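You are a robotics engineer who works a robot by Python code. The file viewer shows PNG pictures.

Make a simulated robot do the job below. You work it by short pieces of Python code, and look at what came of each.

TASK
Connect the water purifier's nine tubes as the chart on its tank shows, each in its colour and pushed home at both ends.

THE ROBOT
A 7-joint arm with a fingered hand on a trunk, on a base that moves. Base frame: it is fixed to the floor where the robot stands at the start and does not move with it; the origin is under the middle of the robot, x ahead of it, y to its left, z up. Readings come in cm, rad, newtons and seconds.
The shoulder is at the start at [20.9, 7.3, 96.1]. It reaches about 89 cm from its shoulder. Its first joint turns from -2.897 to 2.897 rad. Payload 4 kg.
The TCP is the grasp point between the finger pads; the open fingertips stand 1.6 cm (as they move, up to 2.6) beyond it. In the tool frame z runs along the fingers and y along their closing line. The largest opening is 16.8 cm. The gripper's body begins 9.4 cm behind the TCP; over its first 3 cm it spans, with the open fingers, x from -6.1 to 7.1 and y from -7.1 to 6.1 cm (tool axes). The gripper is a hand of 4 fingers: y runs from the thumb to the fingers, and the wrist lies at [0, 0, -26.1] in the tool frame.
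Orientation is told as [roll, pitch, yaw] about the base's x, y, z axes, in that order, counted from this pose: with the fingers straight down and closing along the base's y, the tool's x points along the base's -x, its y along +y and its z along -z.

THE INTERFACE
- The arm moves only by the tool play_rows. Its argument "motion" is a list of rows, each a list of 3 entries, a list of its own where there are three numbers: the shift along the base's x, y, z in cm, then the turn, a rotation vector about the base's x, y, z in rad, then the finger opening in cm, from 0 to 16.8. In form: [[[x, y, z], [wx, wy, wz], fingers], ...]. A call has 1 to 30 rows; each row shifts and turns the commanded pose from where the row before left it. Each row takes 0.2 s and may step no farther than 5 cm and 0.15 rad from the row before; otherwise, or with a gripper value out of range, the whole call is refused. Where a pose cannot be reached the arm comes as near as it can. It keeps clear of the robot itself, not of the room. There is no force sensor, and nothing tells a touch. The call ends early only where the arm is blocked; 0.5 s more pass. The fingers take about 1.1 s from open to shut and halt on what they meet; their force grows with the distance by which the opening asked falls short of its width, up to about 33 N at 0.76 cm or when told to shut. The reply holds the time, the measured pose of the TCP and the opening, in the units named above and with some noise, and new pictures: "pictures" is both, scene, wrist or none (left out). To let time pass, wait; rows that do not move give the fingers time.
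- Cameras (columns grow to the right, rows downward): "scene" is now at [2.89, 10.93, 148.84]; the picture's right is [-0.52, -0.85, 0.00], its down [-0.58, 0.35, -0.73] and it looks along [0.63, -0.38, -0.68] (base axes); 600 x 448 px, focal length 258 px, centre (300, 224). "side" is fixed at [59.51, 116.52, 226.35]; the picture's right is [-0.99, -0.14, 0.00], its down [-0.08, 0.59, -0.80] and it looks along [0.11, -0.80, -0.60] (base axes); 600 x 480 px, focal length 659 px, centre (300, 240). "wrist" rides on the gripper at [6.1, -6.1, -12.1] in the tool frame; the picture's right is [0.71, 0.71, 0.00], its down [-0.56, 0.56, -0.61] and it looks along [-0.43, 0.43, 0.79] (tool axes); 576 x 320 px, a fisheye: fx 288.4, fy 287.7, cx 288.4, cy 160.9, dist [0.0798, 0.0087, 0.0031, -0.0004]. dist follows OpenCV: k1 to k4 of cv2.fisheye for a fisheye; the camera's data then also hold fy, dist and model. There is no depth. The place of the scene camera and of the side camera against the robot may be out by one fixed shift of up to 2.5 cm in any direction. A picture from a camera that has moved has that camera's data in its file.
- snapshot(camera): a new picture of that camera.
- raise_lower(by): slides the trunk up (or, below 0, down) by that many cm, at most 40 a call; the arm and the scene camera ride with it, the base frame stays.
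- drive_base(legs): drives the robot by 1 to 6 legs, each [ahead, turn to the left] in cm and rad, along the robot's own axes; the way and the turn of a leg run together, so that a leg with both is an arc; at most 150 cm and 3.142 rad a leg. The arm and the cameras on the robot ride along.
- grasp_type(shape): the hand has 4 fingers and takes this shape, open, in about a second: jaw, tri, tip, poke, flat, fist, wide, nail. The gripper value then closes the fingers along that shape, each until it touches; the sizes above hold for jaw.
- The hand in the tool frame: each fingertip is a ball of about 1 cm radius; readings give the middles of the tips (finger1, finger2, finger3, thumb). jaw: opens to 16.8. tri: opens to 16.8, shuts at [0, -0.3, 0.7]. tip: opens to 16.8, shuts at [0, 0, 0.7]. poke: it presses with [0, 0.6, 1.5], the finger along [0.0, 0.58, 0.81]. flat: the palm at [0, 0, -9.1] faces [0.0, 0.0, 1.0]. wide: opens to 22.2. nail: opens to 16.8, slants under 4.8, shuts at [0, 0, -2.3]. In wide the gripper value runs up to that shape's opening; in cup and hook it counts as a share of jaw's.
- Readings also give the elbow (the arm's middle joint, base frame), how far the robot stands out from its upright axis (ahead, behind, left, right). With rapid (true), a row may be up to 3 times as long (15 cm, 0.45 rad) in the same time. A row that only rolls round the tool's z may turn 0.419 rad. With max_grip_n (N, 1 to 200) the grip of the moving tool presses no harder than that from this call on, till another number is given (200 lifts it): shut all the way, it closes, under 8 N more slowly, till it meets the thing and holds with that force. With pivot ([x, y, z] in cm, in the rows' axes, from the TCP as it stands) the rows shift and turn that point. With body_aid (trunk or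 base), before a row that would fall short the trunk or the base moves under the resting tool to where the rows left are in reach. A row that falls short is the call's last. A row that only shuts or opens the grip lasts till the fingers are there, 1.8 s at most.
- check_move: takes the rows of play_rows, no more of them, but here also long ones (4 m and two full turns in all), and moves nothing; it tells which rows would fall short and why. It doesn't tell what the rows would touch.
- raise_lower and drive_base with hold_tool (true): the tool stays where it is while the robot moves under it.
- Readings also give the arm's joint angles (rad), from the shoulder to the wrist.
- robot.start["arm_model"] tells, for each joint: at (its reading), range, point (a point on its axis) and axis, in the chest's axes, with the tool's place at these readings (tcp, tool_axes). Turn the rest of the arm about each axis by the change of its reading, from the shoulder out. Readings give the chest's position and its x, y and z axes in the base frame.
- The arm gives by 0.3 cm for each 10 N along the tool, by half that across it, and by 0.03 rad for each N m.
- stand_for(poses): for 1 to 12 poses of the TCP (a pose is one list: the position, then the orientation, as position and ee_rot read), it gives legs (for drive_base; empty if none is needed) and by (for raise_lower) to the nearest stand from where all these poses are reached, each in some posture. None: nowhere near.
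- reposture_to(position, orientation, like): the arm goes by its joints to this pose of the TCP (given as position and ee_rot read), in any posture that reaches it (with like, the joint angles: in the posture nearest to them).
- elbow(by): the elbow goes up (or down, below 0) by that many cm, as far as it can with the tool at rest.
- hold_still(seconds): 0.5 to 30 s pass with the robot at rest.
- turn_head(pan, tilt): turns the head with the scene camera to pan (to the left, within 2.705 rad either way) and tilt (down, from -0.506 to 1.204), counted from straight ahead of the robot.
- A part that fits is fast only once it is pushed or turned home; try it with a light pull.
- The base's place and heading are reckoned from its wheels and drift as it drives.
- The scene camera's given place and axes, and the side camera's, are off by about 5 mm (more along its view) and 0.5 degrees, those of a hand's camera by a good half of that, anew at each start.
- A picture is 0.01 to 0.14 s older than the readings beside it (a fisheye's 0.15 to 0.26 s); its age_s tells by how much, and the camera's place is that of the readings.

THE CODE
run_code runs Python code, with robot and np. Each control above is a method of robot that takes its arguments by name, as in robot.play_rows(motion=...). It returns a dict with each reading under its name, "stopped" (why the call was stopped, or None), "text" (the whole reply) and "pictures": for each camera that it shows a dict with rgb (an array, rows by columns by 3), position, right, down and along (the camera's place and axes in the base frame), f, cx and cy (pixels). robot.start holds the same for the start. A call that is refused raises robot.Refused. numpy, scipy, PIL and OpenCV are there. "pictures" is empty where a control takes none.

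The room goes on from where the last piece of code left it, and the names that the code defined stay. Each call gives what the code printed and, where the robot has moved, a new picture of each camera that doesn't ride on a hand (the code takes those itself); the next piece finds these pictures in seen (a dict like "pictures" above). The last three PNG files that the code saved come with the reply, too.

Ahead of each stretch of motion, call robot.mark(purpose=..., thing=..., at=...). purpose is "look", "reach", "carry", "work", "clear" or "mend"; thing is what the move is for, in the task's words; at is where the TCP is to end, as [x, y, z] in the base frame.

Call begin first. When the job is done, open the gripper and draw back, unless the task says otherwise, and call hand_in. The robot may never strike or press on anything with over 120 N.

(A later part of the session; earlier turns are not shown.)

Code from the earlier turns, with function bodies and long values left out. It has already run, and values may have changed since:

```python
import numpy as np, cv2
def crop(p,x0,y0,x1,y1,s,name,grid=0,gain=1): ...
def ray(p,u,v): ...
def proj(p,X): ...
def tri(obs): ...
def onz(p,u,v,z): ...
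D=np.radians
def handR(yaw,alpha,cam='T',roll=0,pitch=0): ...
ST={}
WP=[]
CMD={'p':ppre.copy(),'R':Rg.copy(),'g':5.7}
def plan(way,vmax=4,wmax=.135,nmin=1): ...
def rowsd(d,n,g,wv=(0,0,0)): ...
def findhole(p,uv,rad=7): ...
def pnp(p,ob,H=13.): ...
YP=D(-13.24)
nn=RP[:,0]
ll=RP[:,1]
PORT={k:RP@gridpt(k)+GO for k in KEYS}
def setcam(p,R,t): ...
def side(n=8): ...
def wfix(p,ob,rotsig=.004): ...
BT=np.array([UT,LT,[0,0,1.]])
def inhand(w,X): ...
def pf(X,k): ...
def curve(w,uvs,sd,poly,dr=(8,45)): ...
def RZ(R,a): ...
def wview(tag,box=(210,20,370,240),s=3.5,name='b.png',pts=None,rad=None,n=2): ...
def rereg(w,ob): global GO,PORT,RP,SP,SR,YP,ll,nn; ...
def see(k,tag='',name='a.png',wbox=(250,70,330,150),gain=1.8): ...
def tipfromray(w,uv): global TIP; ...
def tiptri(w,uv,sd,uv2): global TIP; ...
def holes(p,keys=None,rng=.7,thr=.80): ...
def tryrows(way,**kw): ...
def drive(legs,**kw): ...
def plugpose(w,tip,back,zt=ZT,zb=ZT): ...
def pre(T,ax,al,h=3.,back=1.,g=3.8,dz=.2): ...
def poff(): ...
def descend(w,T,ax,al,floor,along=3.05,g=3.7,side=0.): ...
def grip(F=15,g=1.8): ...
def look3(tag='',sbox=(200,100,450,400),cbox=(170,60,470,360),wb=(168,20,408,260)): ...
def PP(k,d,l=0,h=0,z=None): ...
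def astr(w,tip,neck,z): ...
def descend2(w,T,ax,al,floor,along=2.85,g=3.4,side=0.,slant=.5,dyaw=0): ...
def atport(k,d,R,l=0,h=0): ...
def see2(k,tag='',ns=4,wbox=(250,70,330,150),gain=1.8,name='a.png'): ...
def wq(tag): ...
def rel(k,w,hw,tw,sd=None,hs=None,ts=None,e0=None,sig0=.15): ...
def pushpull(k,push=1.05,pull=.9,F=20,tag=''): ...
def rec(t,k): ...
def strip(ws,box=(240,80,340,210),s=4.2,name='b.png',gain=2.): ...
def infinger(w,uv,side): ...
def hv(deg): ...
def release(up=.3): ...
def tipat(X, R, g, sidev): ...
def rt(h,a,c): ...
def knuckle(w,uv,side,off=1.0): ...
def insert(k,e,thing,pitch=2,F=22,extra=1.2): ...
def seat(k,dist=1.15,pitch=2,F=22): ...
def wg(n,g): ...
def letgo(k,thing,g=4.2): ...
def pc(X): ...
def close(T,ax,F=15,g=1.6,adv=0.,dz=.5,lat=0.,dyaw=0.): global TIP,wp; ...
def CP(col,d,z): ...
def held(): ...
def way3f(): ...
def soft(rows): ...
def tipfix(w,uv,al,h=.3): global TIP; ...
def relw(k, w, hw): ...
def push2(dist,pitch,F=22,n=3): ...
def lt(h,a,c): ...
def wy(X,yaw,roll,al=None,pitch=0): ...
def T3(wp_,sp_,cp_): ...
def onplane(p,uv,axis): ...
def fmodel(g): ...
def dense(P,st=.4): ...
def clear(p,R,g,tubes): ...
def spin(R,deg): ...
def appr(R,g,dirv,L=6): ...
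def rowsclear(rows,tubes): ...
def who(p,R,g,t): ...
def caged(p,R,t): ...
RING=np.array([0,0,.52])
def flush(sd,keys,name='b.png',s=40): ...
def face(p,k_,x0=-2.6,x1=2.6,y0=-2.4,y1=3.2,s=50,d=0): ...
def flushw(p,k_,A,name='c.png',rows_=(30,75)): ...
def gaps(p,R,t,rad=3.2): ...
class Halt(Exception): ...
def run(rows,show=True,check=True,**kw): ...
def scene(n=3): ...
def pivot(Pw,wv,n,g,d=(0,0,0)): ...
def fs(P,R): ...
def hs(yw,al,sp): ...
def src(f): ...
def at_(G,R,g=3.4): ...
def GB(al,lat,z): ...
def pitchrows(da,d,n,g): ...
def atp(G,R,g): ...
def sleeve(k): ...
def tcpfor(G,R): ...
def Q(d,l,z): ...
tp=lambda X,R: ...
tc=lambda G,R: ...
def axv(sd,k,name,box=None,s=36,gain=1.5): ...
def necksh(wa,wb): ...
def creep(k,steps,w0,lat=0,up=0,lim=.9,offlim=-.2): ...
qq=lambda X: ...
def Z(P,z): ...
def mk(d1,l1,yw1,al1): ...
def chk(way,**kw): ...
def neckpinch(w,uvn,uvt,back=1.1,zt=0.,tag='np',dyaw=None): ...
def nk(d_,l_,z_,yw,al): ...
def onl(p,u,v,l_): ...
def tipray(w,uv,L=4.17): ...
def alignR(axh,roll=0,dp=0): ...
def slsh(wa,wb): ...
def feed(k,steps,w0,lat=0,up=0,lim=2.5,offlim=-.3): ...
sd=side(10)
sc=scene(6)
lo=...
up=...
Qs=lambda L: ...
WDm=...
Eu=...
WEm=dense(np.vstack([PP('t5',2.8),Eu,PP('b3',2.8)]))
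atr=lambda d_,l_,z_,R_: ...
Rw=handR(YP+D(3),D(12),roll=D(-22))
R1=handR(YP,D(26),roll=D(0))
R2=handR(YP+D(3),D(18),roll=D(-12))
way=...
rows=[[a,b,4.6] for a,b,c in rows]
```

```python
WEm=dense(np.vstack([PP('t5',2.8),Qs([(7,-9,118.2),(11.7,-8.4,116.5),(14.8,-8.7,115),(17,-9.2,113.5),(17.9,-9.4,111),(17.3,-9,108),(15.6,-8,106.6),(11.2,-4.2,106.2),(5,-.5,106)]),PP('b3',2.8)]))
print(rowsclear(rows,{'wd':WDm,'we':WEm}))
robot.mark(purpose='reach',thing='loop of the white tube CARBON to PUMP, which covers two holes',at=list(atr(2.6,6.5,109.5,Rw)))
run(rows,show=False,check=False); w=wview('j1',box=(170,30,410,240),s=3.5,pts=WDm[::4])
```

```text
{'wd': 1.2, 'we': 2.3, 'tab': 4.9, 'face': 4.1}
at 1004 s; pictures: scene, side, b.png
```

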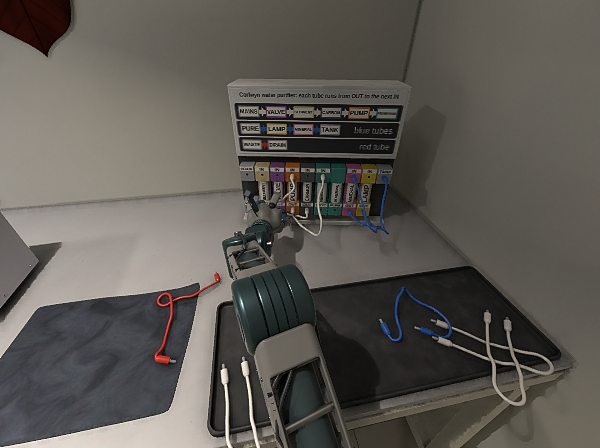

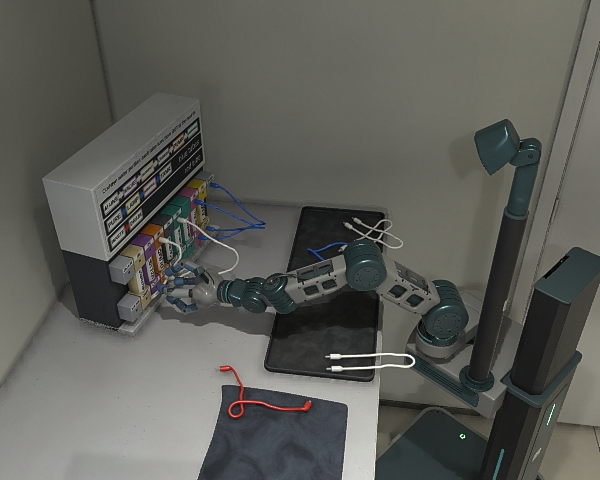

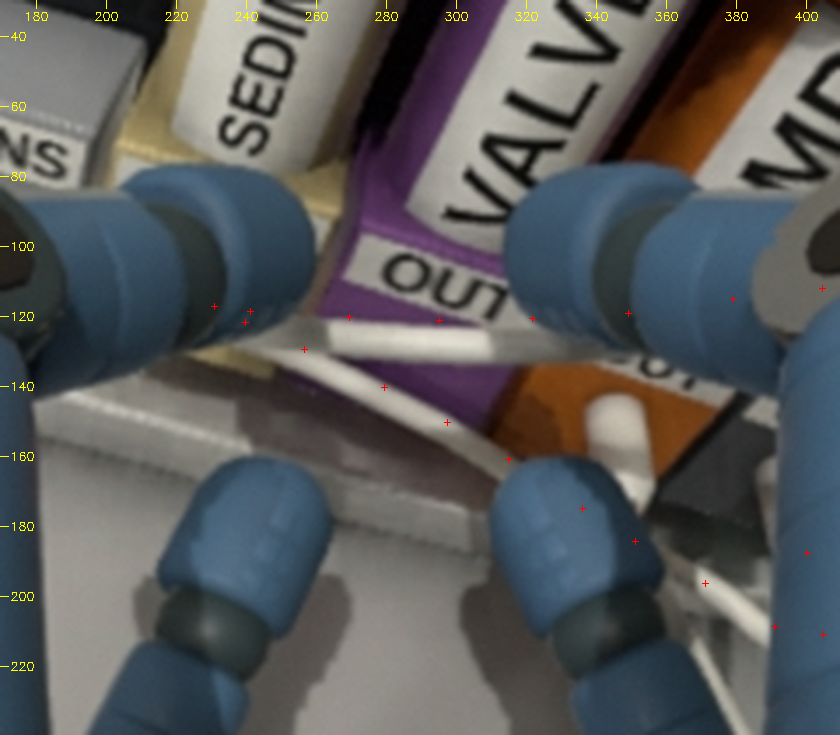

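```python
run(plan([(atr(2.6,6.7,109.25,Rw),Rw,4.6)],vmax=1.7)+wg(2,.5),max_grip_n=6,show=False); held(); w1=wq('j2')
robot.mark(purpose='mend',thing='loop of the white tube CARBON to PUMP, swung clear of the holes',at=list(atr(16,-2.5,109,Rw)))
Rx=handR(YP+D(0),D(12),roll=D(-30)); Ry=handR(YP-D(6),D(14),roll=D(-35))
run(plan([(atr(6.5,7,109.2,Rw),Rw,.5),(atr(11.5,4.5,109.2,Rx),Rx,.5)],vmax=2),show=False); held()
w=wview('j3',box=(100,0,480,320),s=2.4); sd=side(6); crop(sd,135,215,255,320,8,'a.png',grid=10,gain=1.2)
```

```text
t 1006.6 d 1.6 g 0.64
t 1008.3 d 1.6 g 0.45
at 1008 s; pictures: scene, side, b.png, a.png
```

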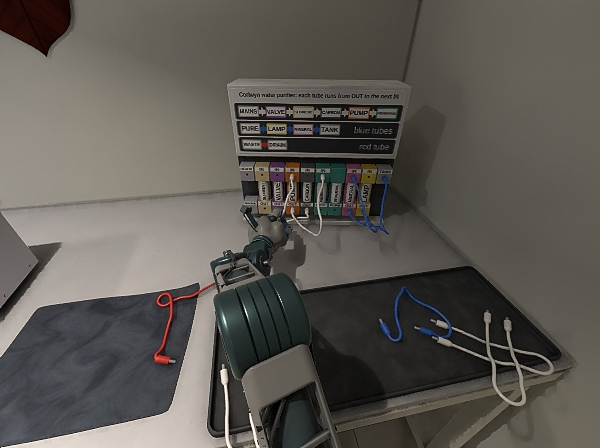

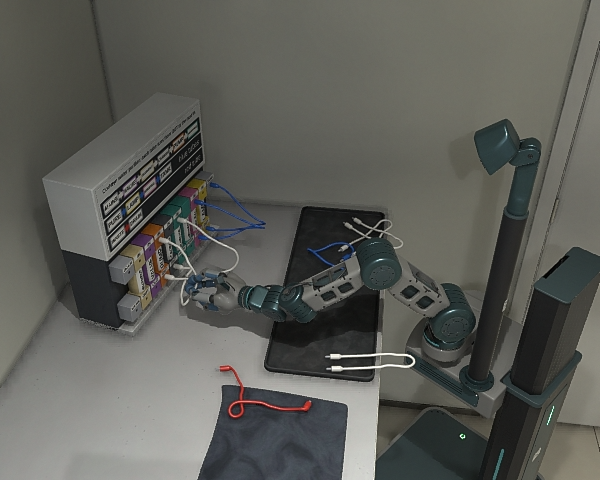

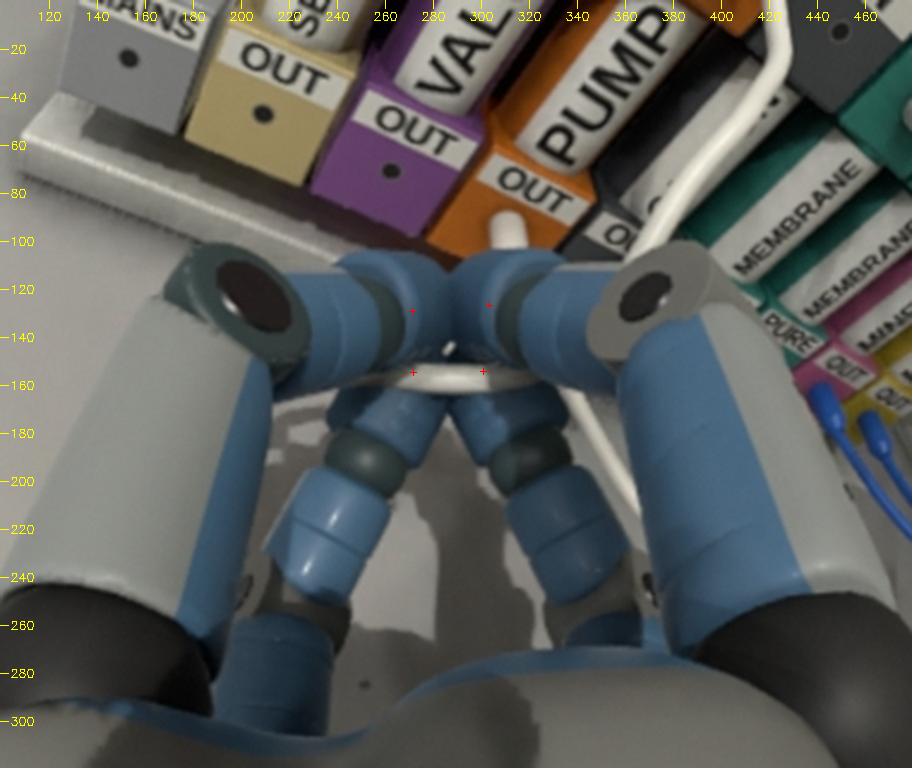

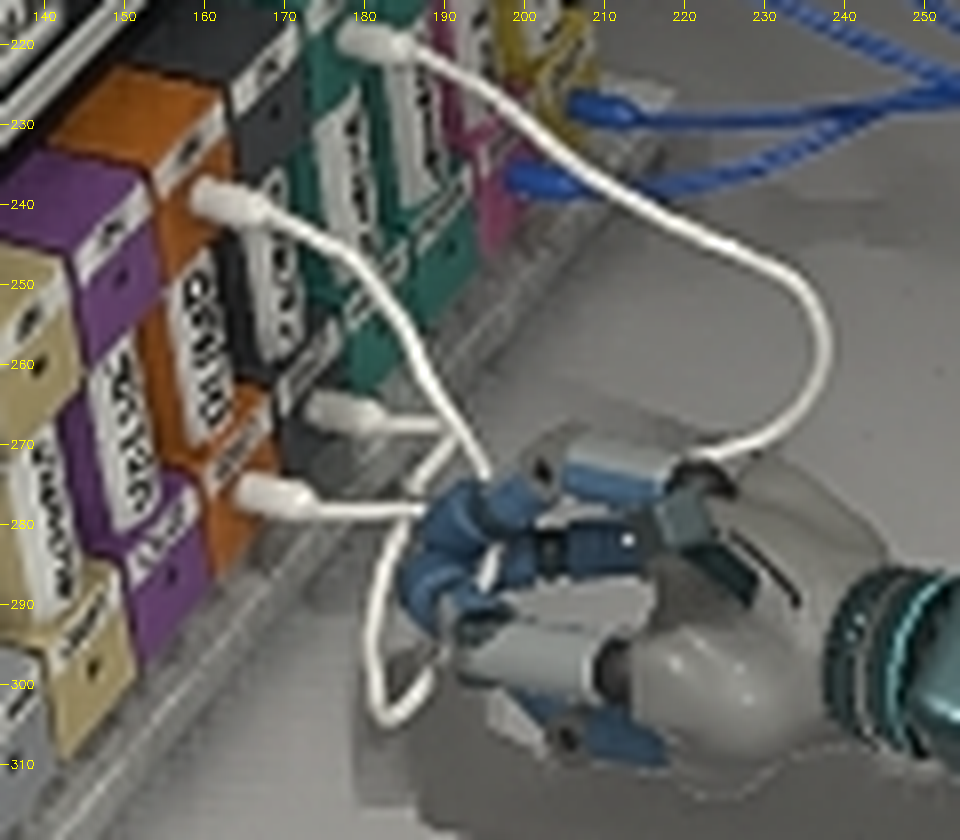

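```python
Ry=handR(YP-D(8),D(16),roll=D(-35))
run(plan([(atr(13.3,1.5,109.8,Rx),Rx,.5),(atr(13.6,-2.6,110.4,Ry),Ry,.5)],vmax=1.8),show=False); w1=wq('j4'); print(w1['pt']-CMD['p'])
sd=side(4); crop(sd,135,215,255,320,8,'c.png',grid=10,gain=1.2)
robot.mark(purpose='clear',thing='loop of the white tube CARBON to PUMP',at=list(atr(21,0,114,Ry)))
run(wg(1,5.5)+rowsd(-nn*3.5+[0,0,.6],2,5.5)+rowsd(-nn*3.5+ll*1.5+[0,0,2],1,5.5),show=False)
w=wview('j5',box=(100,0,480,320),s=2.4); sd=side(6); crop(sd,135,215,255,320,8,'a.png',grid=10,gain=1.2)
```

```text
[-0.02 -0.45  0.01]
at 1012 s; pictures: scene, side, c.png, b.png, a.png
```

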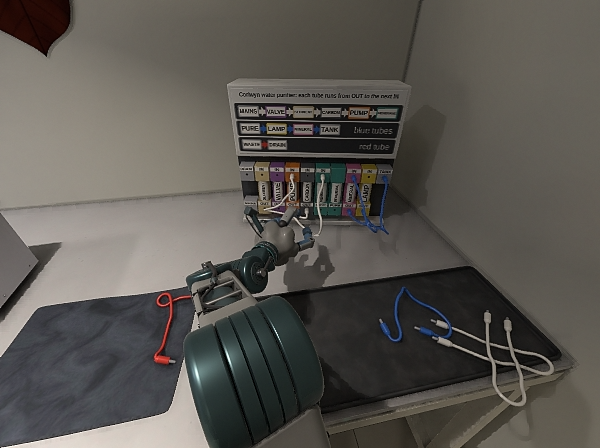

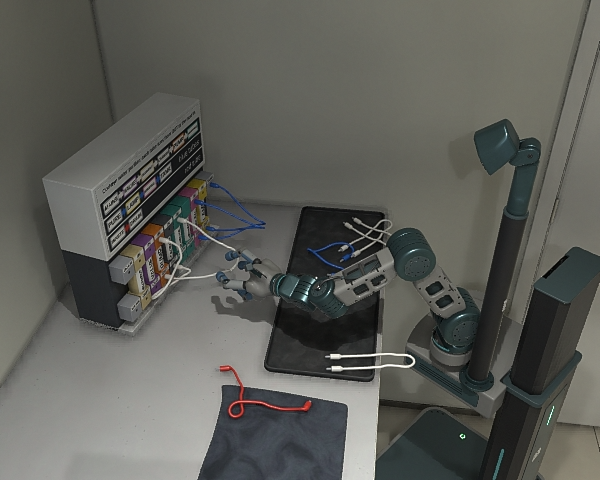

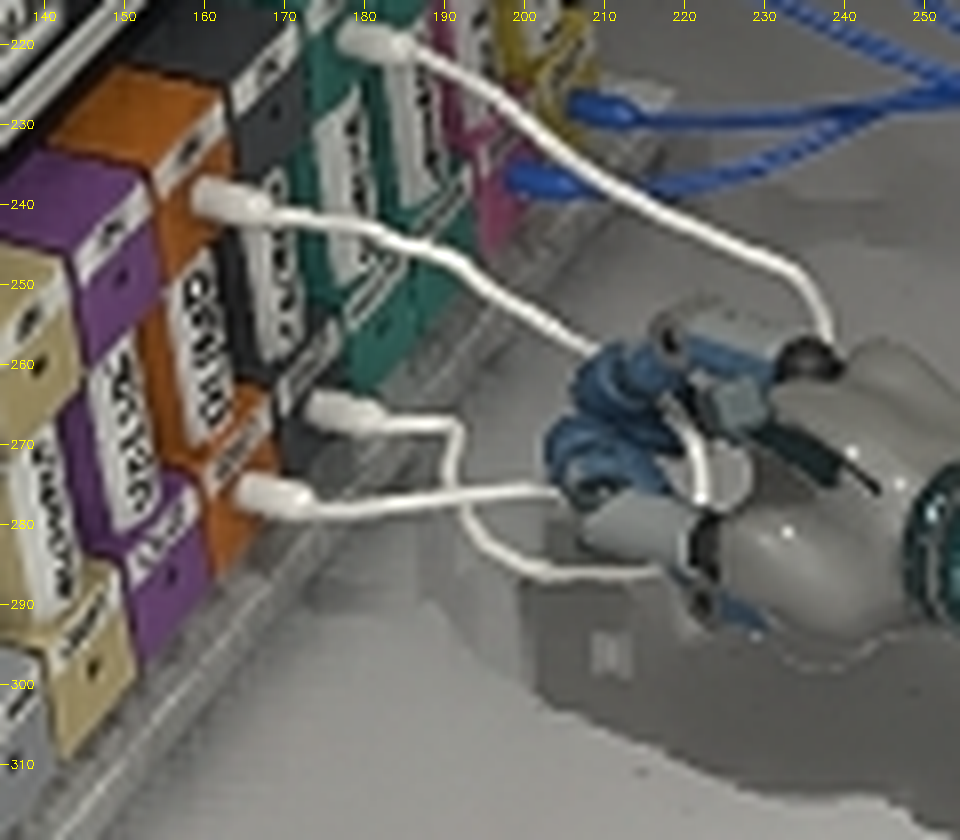

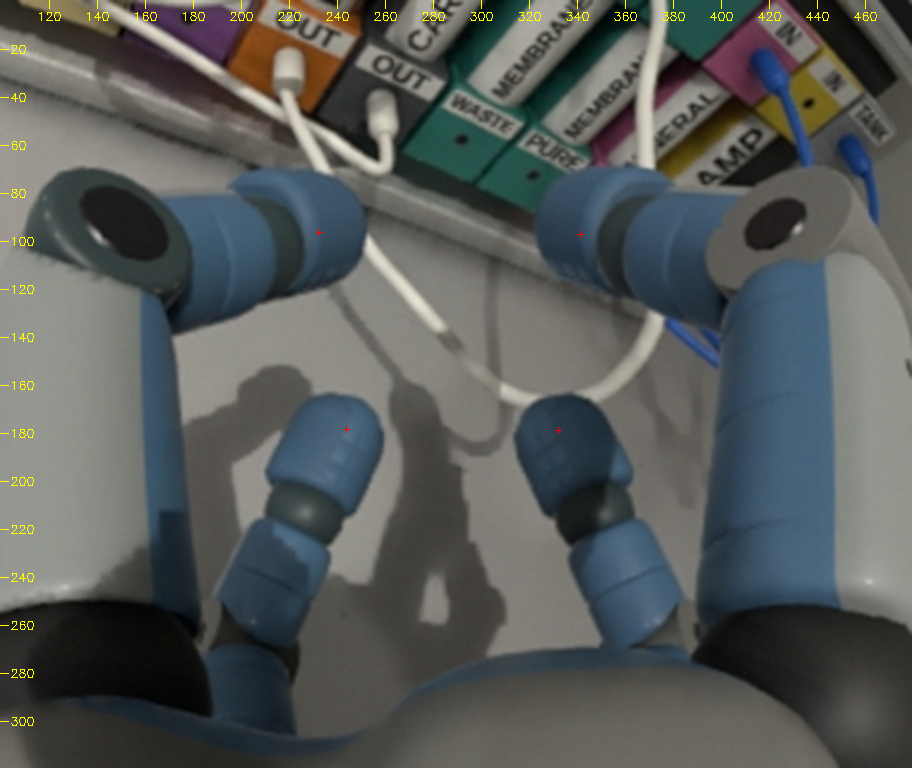

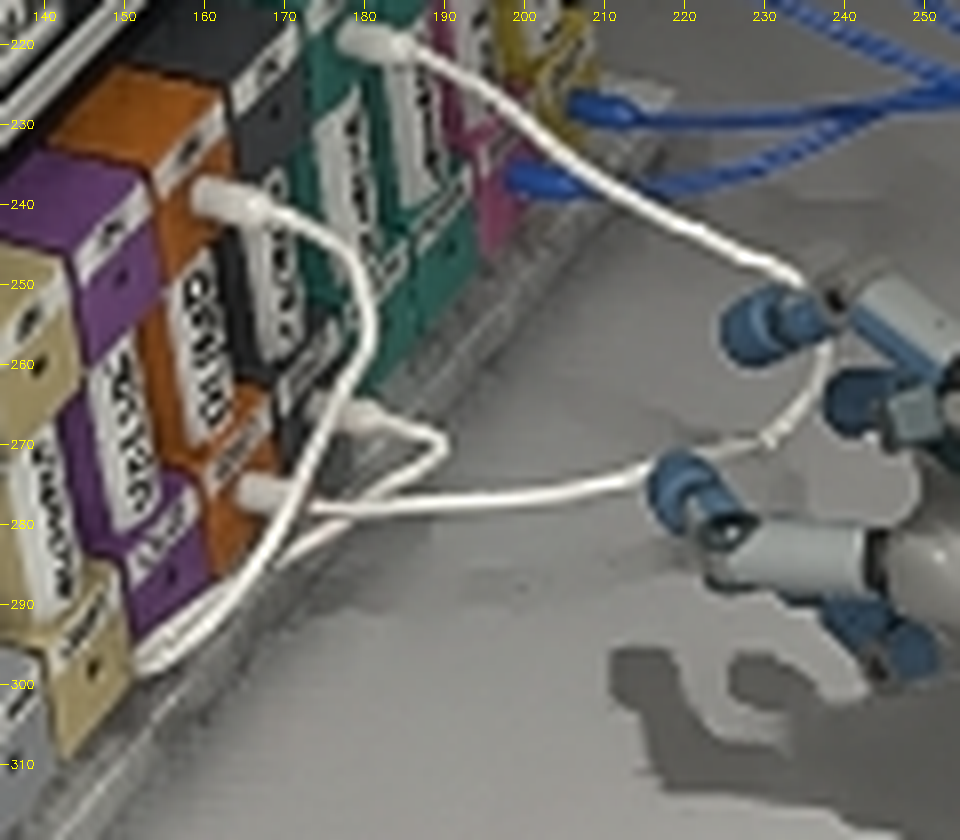

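```python
Rw=handR(YP+D(3),D(20),roll=D(-24)); R2=handR(YP-D(2),D(19),roll=D(-28))
way=[(atr(15,5.5,113,R2),R2,4.6),(atr(6.2,8,109.3,Rw),Rw,4.6)]
rows=plan(way,vmax=3.5); rows=[[a,b,4.6] for a,b,c in rows]; print(len(rows),rowsclear(rows,{'wd':WDm,'we':WEm}))
robot.mark(purpose='mend',thing='loop of the white tube CARBON to PUMP, tucked under the caps',at=list(atr(2,7.5,105.5,Rw)))
run(rows,show=False); w=wview('j6',box=(190,70,390,200),s=4.5); sd=side(12); crop(sd,140,265,190,310,18,'a.png',grid=5,gain=1.2)
```

```text
7 {'wd': 1.5, 'we': 4.8, 'tab': 4.9, 'face': 4.2}
at 1014 s; pictures: scene, side, b.png, a.png
```

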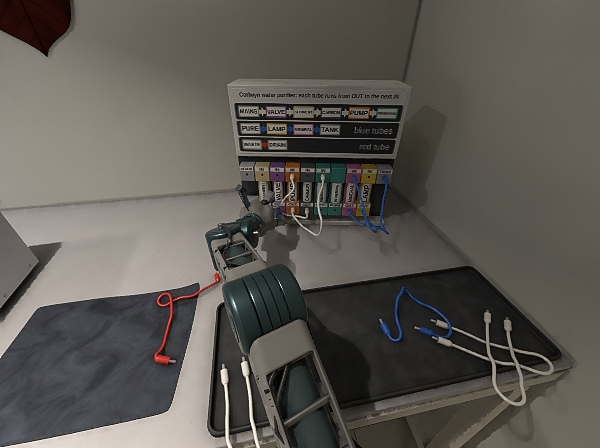

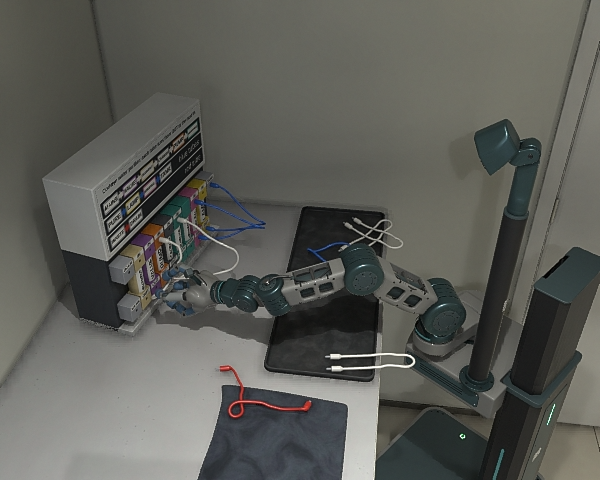

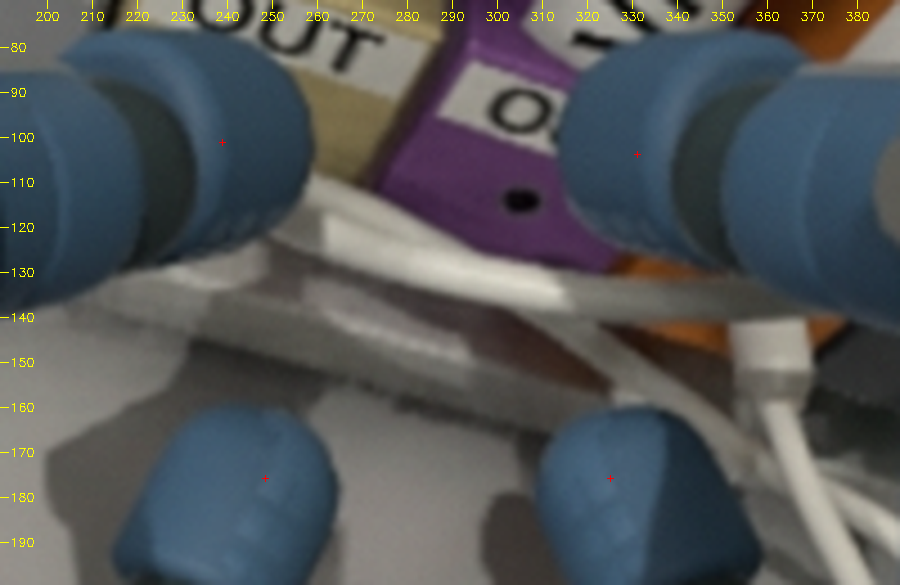

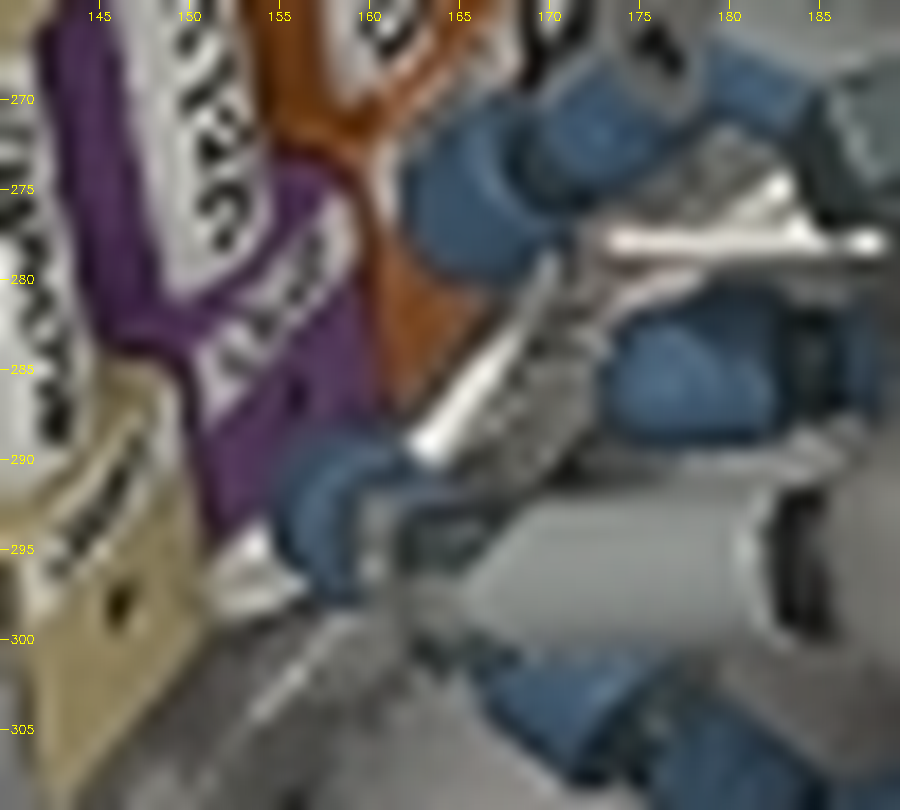

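```python
up=curve(w,[(252,118),(265,122),(280,128),(295,132),(310,134.5),(335,135.5)],sd,[(151.5,298.3),(156,296.5),(160,293),(163.5,289),(167,283.5),(170.5,278),(174,271),(178,263)]); print(qq(up))
lo=curve(w,[(260,110),(275,116),(290,124),(310,139),(330,153),(350,167)],sd,[(151,297.5),(153.5,294.5),(157,291.5),(161,289),(166,286),(171,283),(177,279.5)]); print(qq(lo))
print(proj(w,PORT['b2']),proj(sd,PORT['b2']),proj(sd,PORT['b1']), qq(w['pt']+w['Rt']@RING))
```

```text
[[  2.66   9.19 106.66]
 [  3.59   8.58 107.73]
 [  3.28   7.4  107.26]
 [  3.54   6.49 107.64]
 [  3.6    5.56 107.92]
 [  4.44   4.68 109.47]]
[[  0.84   8.5  105.71]
 [  0.71   7.22 105.45]
 [  7.96   9.07 113.03]
 [  9.83   9.08 114.71]
 [  8.83   7.39 113.13]
 [  6.37   3.76 109.46]]
[305.33 113.35] [155.92 286.62] [146.31 297.93] [[  6.07   7.71 109.47]]
at 1014 s; pictures: none, as the robot has not moved
```

```python
w6=w; run(plan([(atr(4.2,7.8,108.1,Rw),Rw,4.6)],vmax=1.3),show=False); w=wview('j7',box=(190,70,390,200),s=4.5); print(qq(w['pt']+w['Rt']@RING))
```

```text
[[  4.2    7.48 108.11]]
at 1015 s; pictures: scene, side, b.png
```

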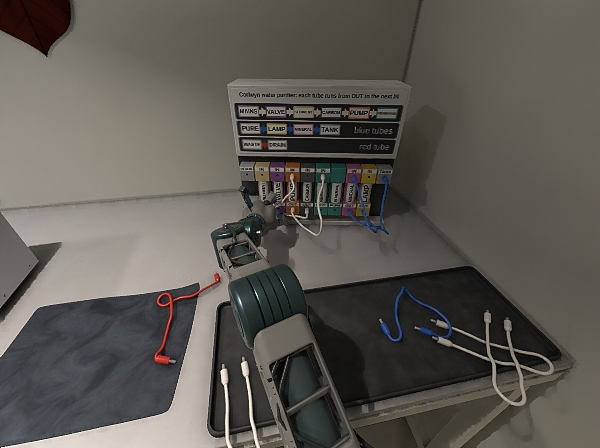

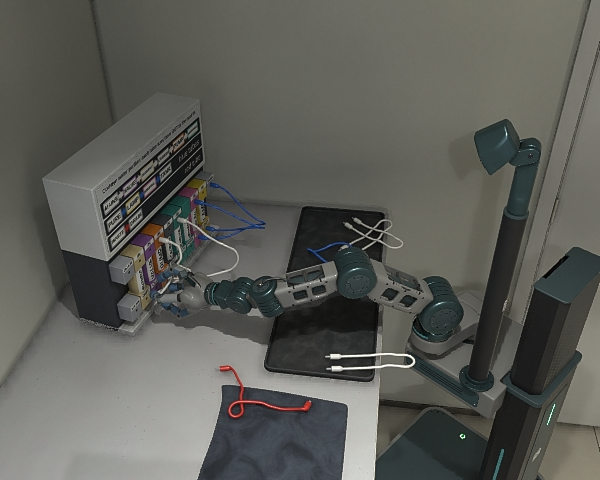

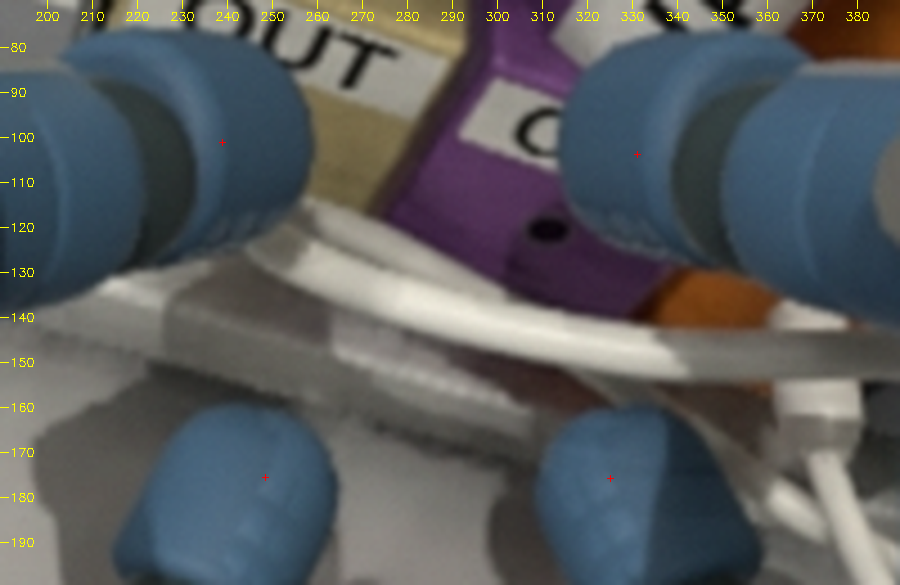

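```python
run(plan([(atr(3.05,7.8,107.35,Rw),Rw,4.6)],vmax=1.5)+wg(2,.5),max_grip_n=6,show=False); held(); print((np.array(ST['fingertips'])@BT.T).round(2).tolist())
w=wview('j8',box=(190,70,390,200),s=4.5); sd=side(8); crop(sd,140,265,190,310,18,'a.png',grid=5,gain=1.2)
```

```text
t 1016.7 d 1.64 g 0.87
[[0.78, -0.74, 0.57], [-0.85, -0.83, 0.47], [-0.78, 0.81, 0.53], [0.83, 0.78, 0.62]]
at 1017 s; pictures: scene, side, b.png, a.png
```

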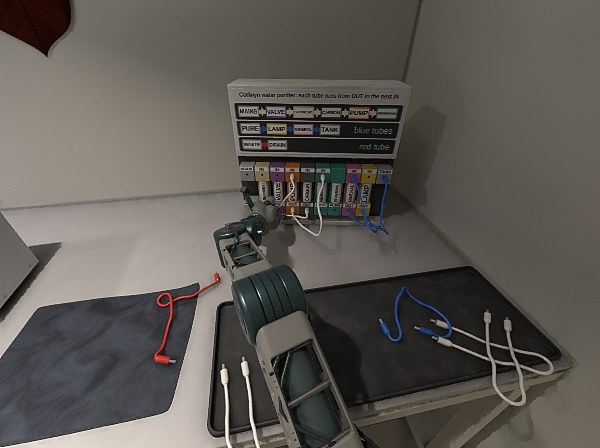

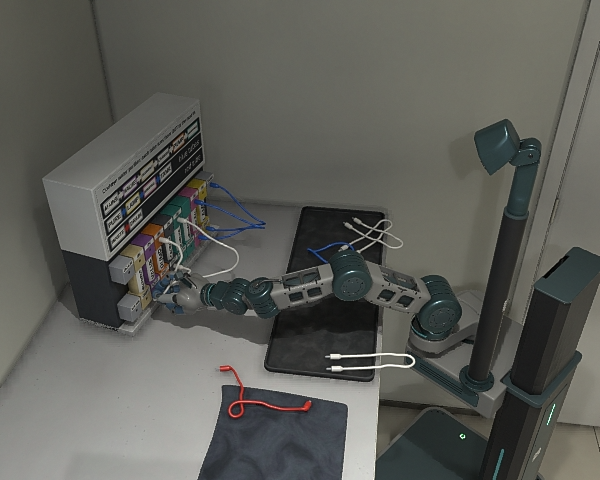

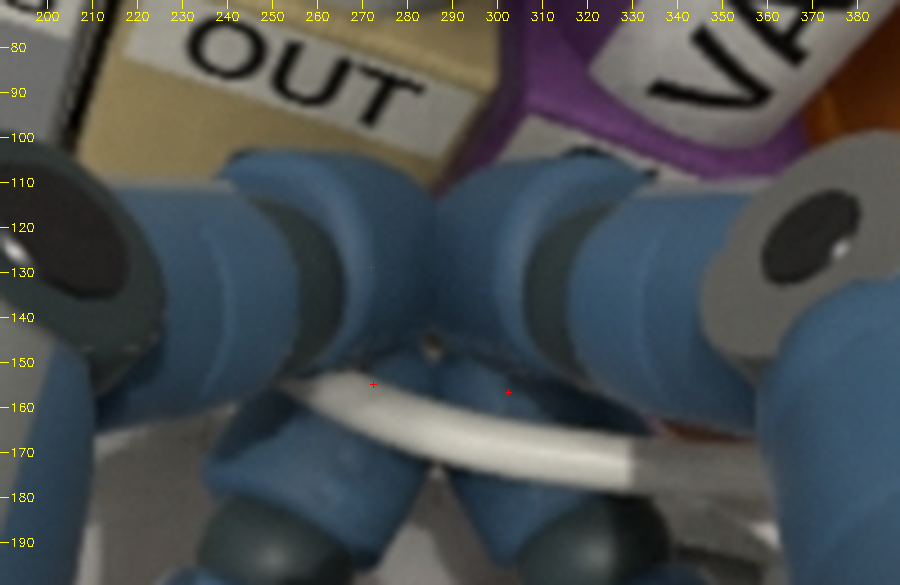

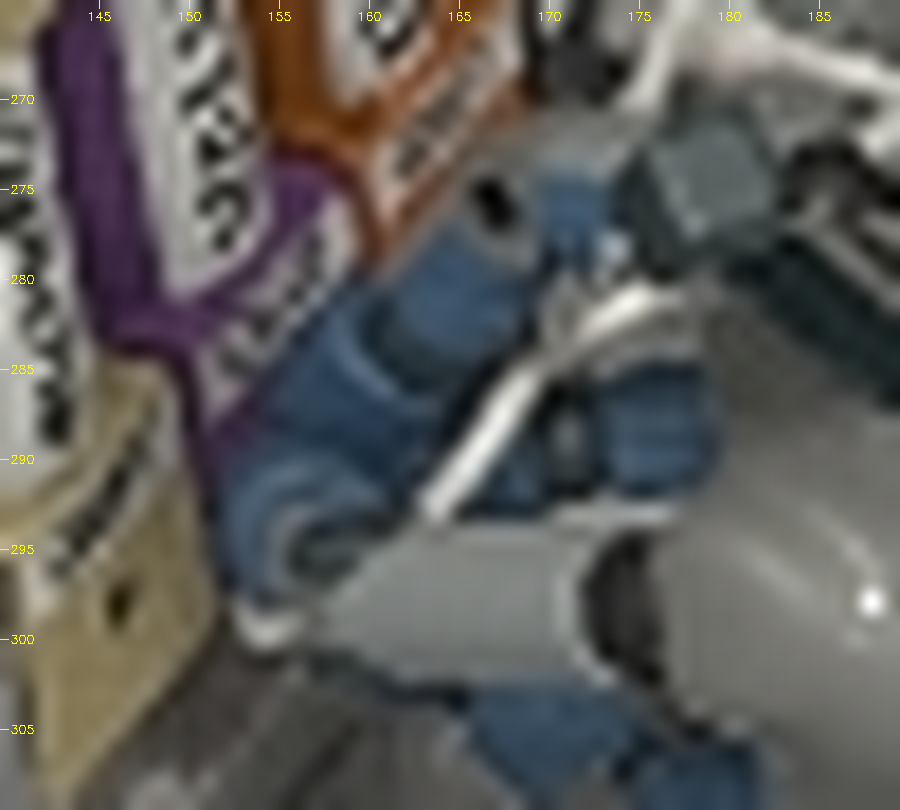

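```python
Rz=handR(YP+D(3),D(24),roll=D(-24))
way=[(atr(1.9,7.6,106.8,Rw),Rw,.5),(atr(1.65,7.0,104.0,Rz),Rz,.5)]
rows=plan(way,vmax=1.1); print(len(rows),rowsclear(rows,{'we':WEm}))
run(rows,show=False); w=wview('j9',box=(150,40,430,240),s=3.4); print(w['pt']-CMD['p']); sd=side(8); crop(sd,135,265,195,318,15,'a.png',grid=5,gain=1.2)
```

```text
5 {'we': 3.2, 'tab': 1.6, 'face': 0.1}
[-0.08 -0.54  0.12]
at 1018 s; pictures: scene, side, b.png, a.png
```

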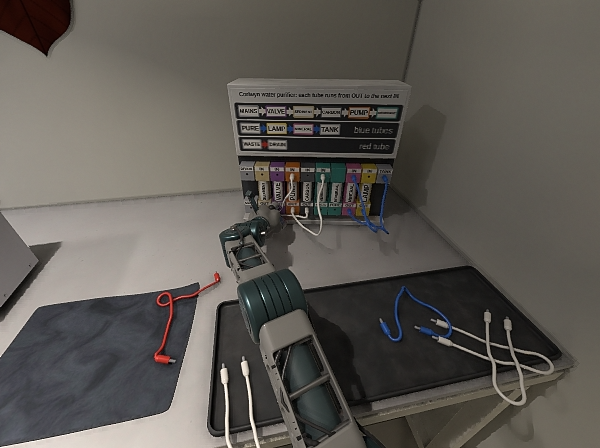

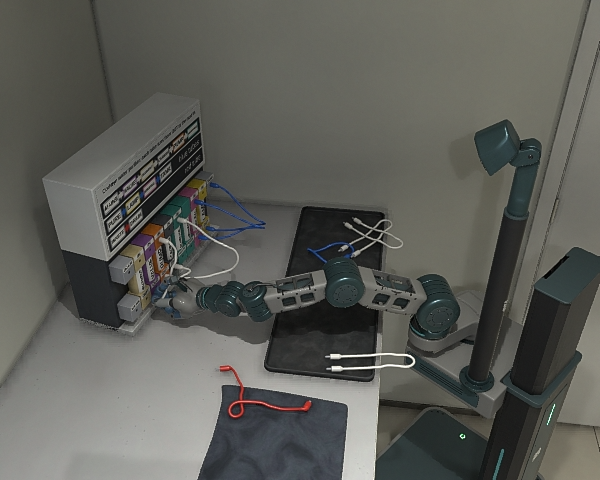

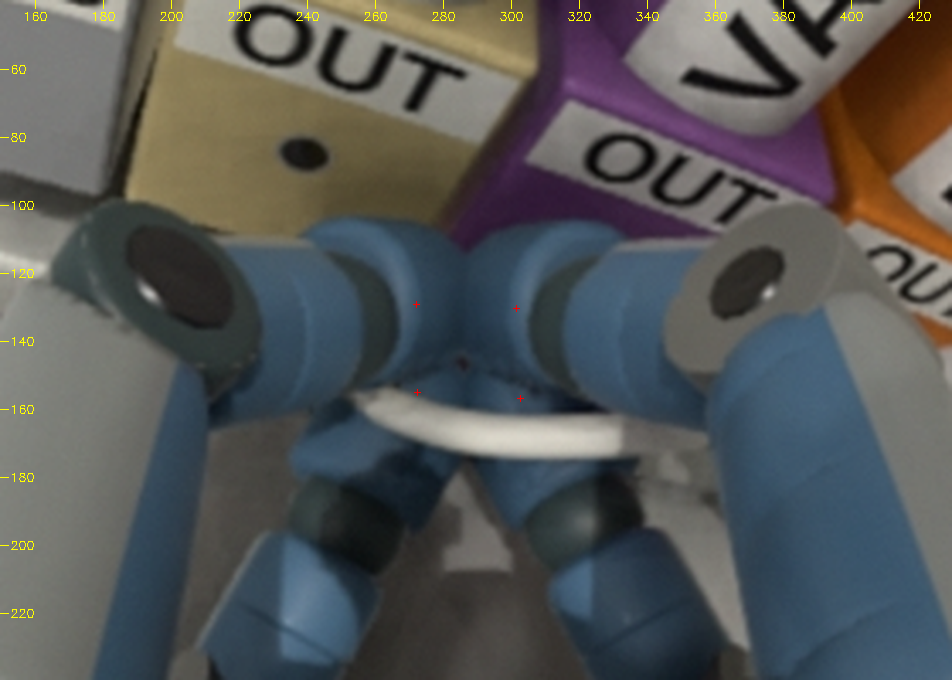

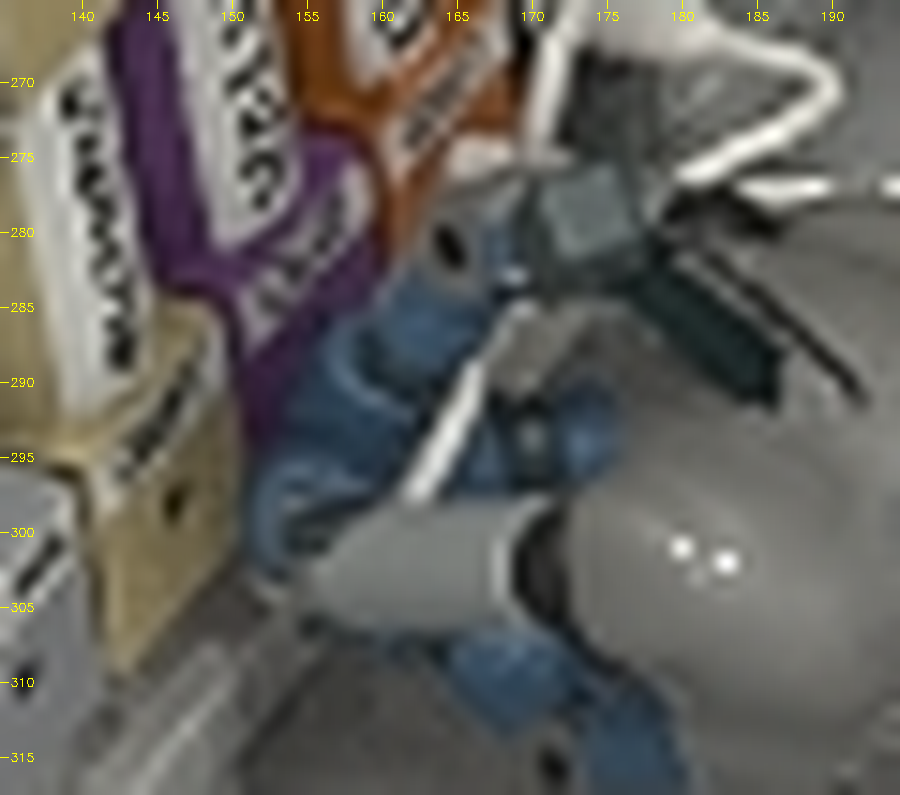

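```python
robot.mark(purpose='clear',thing='loop of the white tube CARBON to PUMP',at=list(atr(12,7,108,Rz)))
run(rowsd(-nn*.4+[0,0,.35],1,2.4)+rowsd(-nn*.7+[0,0,.5],1,4.6)+rowsd(-nn*3.5+[0,0,1.2],2,4.6)+rowsd(-nn*4+[0,0,3],1,4.6),show=False,check=False)
w=wview('j10',box=(150,0,430,200),s=3.4); sd=side(8); crop(sd,135,235,205,318,11,'a.png',grid=5,gain=1.2)
```

```text
at 1020 s; pictures: scene, side, b.png, a.png
```

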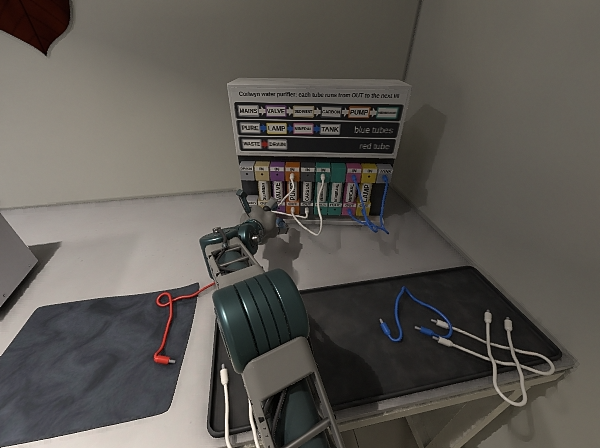

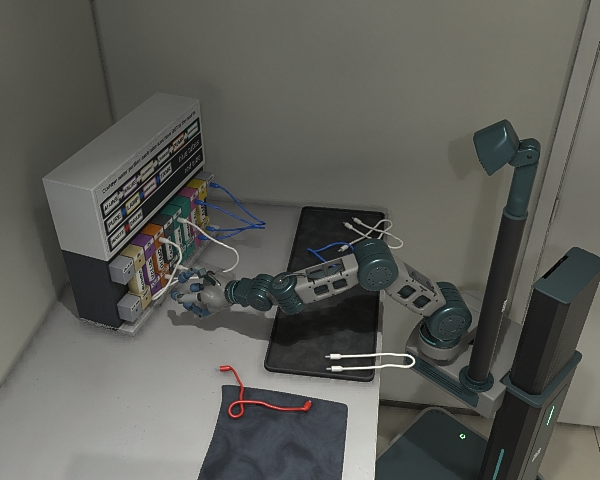

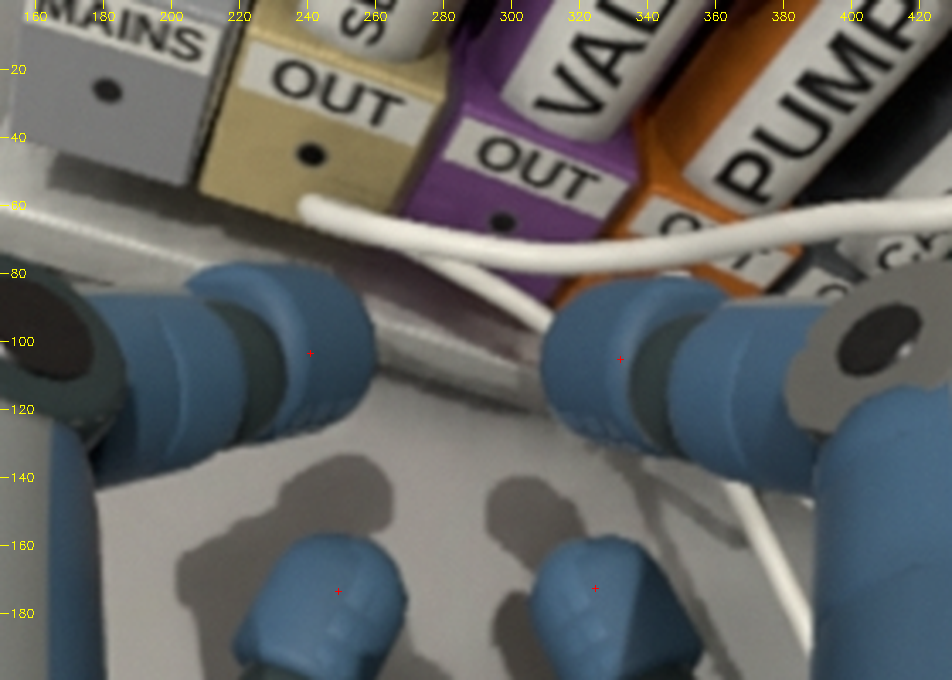

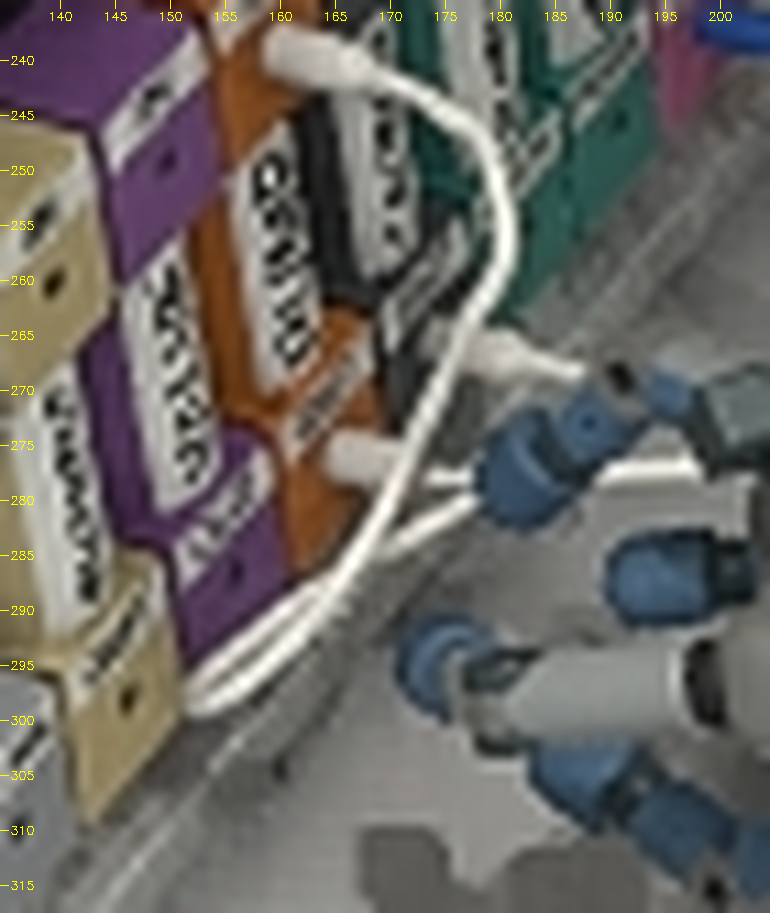

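```python
X,e=tri([(w,240.5,61),(sd,152.3,298.5)]); print('apex',qq(X),e)
w7=[x for x in WP if x['tag']=='j7'][-1]
sc=scene(6); crop(sc,255,185,315,225,16,'b.png',grid=5,gain=1.2)
lo=curve(w,[(275,75),(285,80),(297,87),(310,95)],sd,[(152,297.5),(155,294.5),(158,292),(162,289.3),(166,286.3),(171,283.5),(177,280)],dr=(20,30)); print(qq(lo))
for uv in [(275,75),(285,80),(297,87)]:
    o,d=ray(w,*uv); print(qq(np.array([o+d*(z-o[2])/d[2] for z in (104,104.5,105,105.5,106)])).tolist())
for uv in [(155,294.5),(158,292),(162,289.3)]:
    o,d=ray(sd,*uv); print(qq(np.array([o+d*(z-o[2])/d[2] for z in (104,104.5,105,105.5,106)])).tolist())
```

```text
apex [[  1.46   9.33 105.63]] [0.12, 0.12]
[[ -0.3    5.87 103.6 ]
 [ -0.18   4.87 103.54]
 [ -0.04   3.58 103.34]
 [  0.28   2.2  103.23]]
[[0.13, 6.0, 104.0], [0.67, 6.15, 104.5], [1.21, 6.31, 105.0], [1.76, 6.47, 105.5], [2.3, 6.62, 106.0]]
[[0.32, 5.04, 104.0], [0.86, 5.23, 104.5], [1.39, 5.41, 105.0], [1.93, 5.6, 105.5], [2.46, 5.78, 106.0]]
[[0.66, 3.88, 104.0], [1.18, 4.1, 104.5], [1.71, 4.31, 105.0], [2.24, 4.53, 105.5], [2.76, 4.75, 106.0]]
[[-0.01, 5.99, 104.0], [0.34, 6.46, 104.5], [0.7, 6.93, 105.0], [1.05, 7.4, 105.5], [1.41, 7.87, 106.0]]
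[[0.22, 4.78, 104.0], [0.58, 5.25, 104.5], [0.93, 5.73, 105.0], [1.28, 6.2, 105.5], [1.64, 6.68, 106.0]]
[[0.68, 3.38, 104.0], [1.03, 3.86, 104.5], [1.38, 4.34, 105.0], [1.73, 4.83, 105.5], [2.08, 5.31, 106.0]]
at 1020 s; pictures: b.png
```

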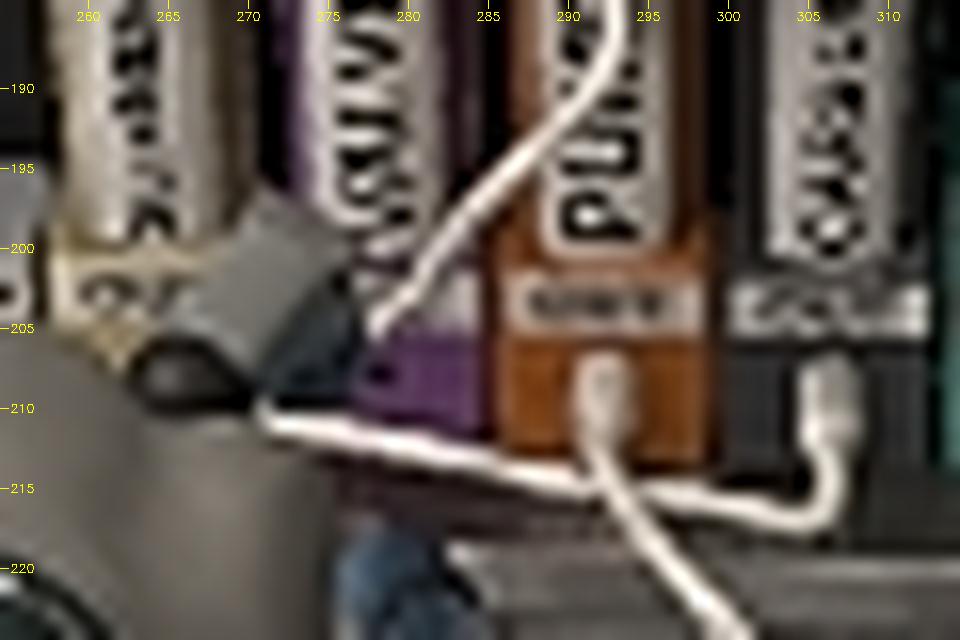

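```python
SPu=[(152.3,299),(156,297.7),(160,295),(164,291),(167,286),(170,279),(173,272),(176,265.5),(179.5,258.5),(180.5,252)]
WPu=[(243,62),(255,67),(270,72),(290,75.3),(310,75),(335,73),(360,68),(400,63),(428,62)]
A=curve(sc,[(278,204.7),(281,201),(284,197.5),(288,193.5)],sd,SPu,dr=(60,120)); B=curve(sc,[(278,204.7),(281,201),(284,197.5),(288,193.5)],w,WPu,dr=(60,120)); C=curve(w,WPu[:6],sd,SPu,dr=(12,30))
print(qq(A)); print(qq(B)); print(qq(C))
```

```text
[[  4.86   4.39 110.34]
 [  5.35   3.27 112.09]
 [  5.96   2.18 113.78]
 [  6.29   0.83 115.45]]
[[  5.35   4.32 110.64]
 [  5.92   3.2  112.42]
 [  6.53   2.12 114.11]
 [  6.     0.86 115.29]]
[[  3.78   9.44 107.57]
 [  4.07   8.62 107.75]
 [  4.37   7.63 108.03]
 [  4.35   6.31 108.32]
 [  4.43   5.19 109.02]
 [  4.63   3.94 110.1 ]]
at 1020 s; pictures: none, as the robot has not moved
```

```python
robot.mark(purpose='mend',thing='loop of the white tube CARBON to PUMP, tucked under the caps',at=list(atr(2.2,6.8,104.8,Rz)))
run(plan([(atr(4.75,7.35,108.4,Rz),Rz,4.6)],vmax=2)+wg(2,.5),max_grip_n=8,show=False); held(); print((np.array(ST['fingertips'])@BT.T).round(2).tolist())
w=wview('j11',box=(190,70,390,200),s=4.5); sd=side(8); crop(sd,140,265,190,310,18,'a.png',grid=5,gain=1.2)
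```

```text
t 1022.3 d 1.99 g 1.18
[[1.05, -1.0, 0.61], [-1.08, -0.97, 0.57], [-0.93, 1.01, 0.62], [0.98, 1.04, 0.63]]
at 1022 s; pictures: scene, side, b.png, a.png
```

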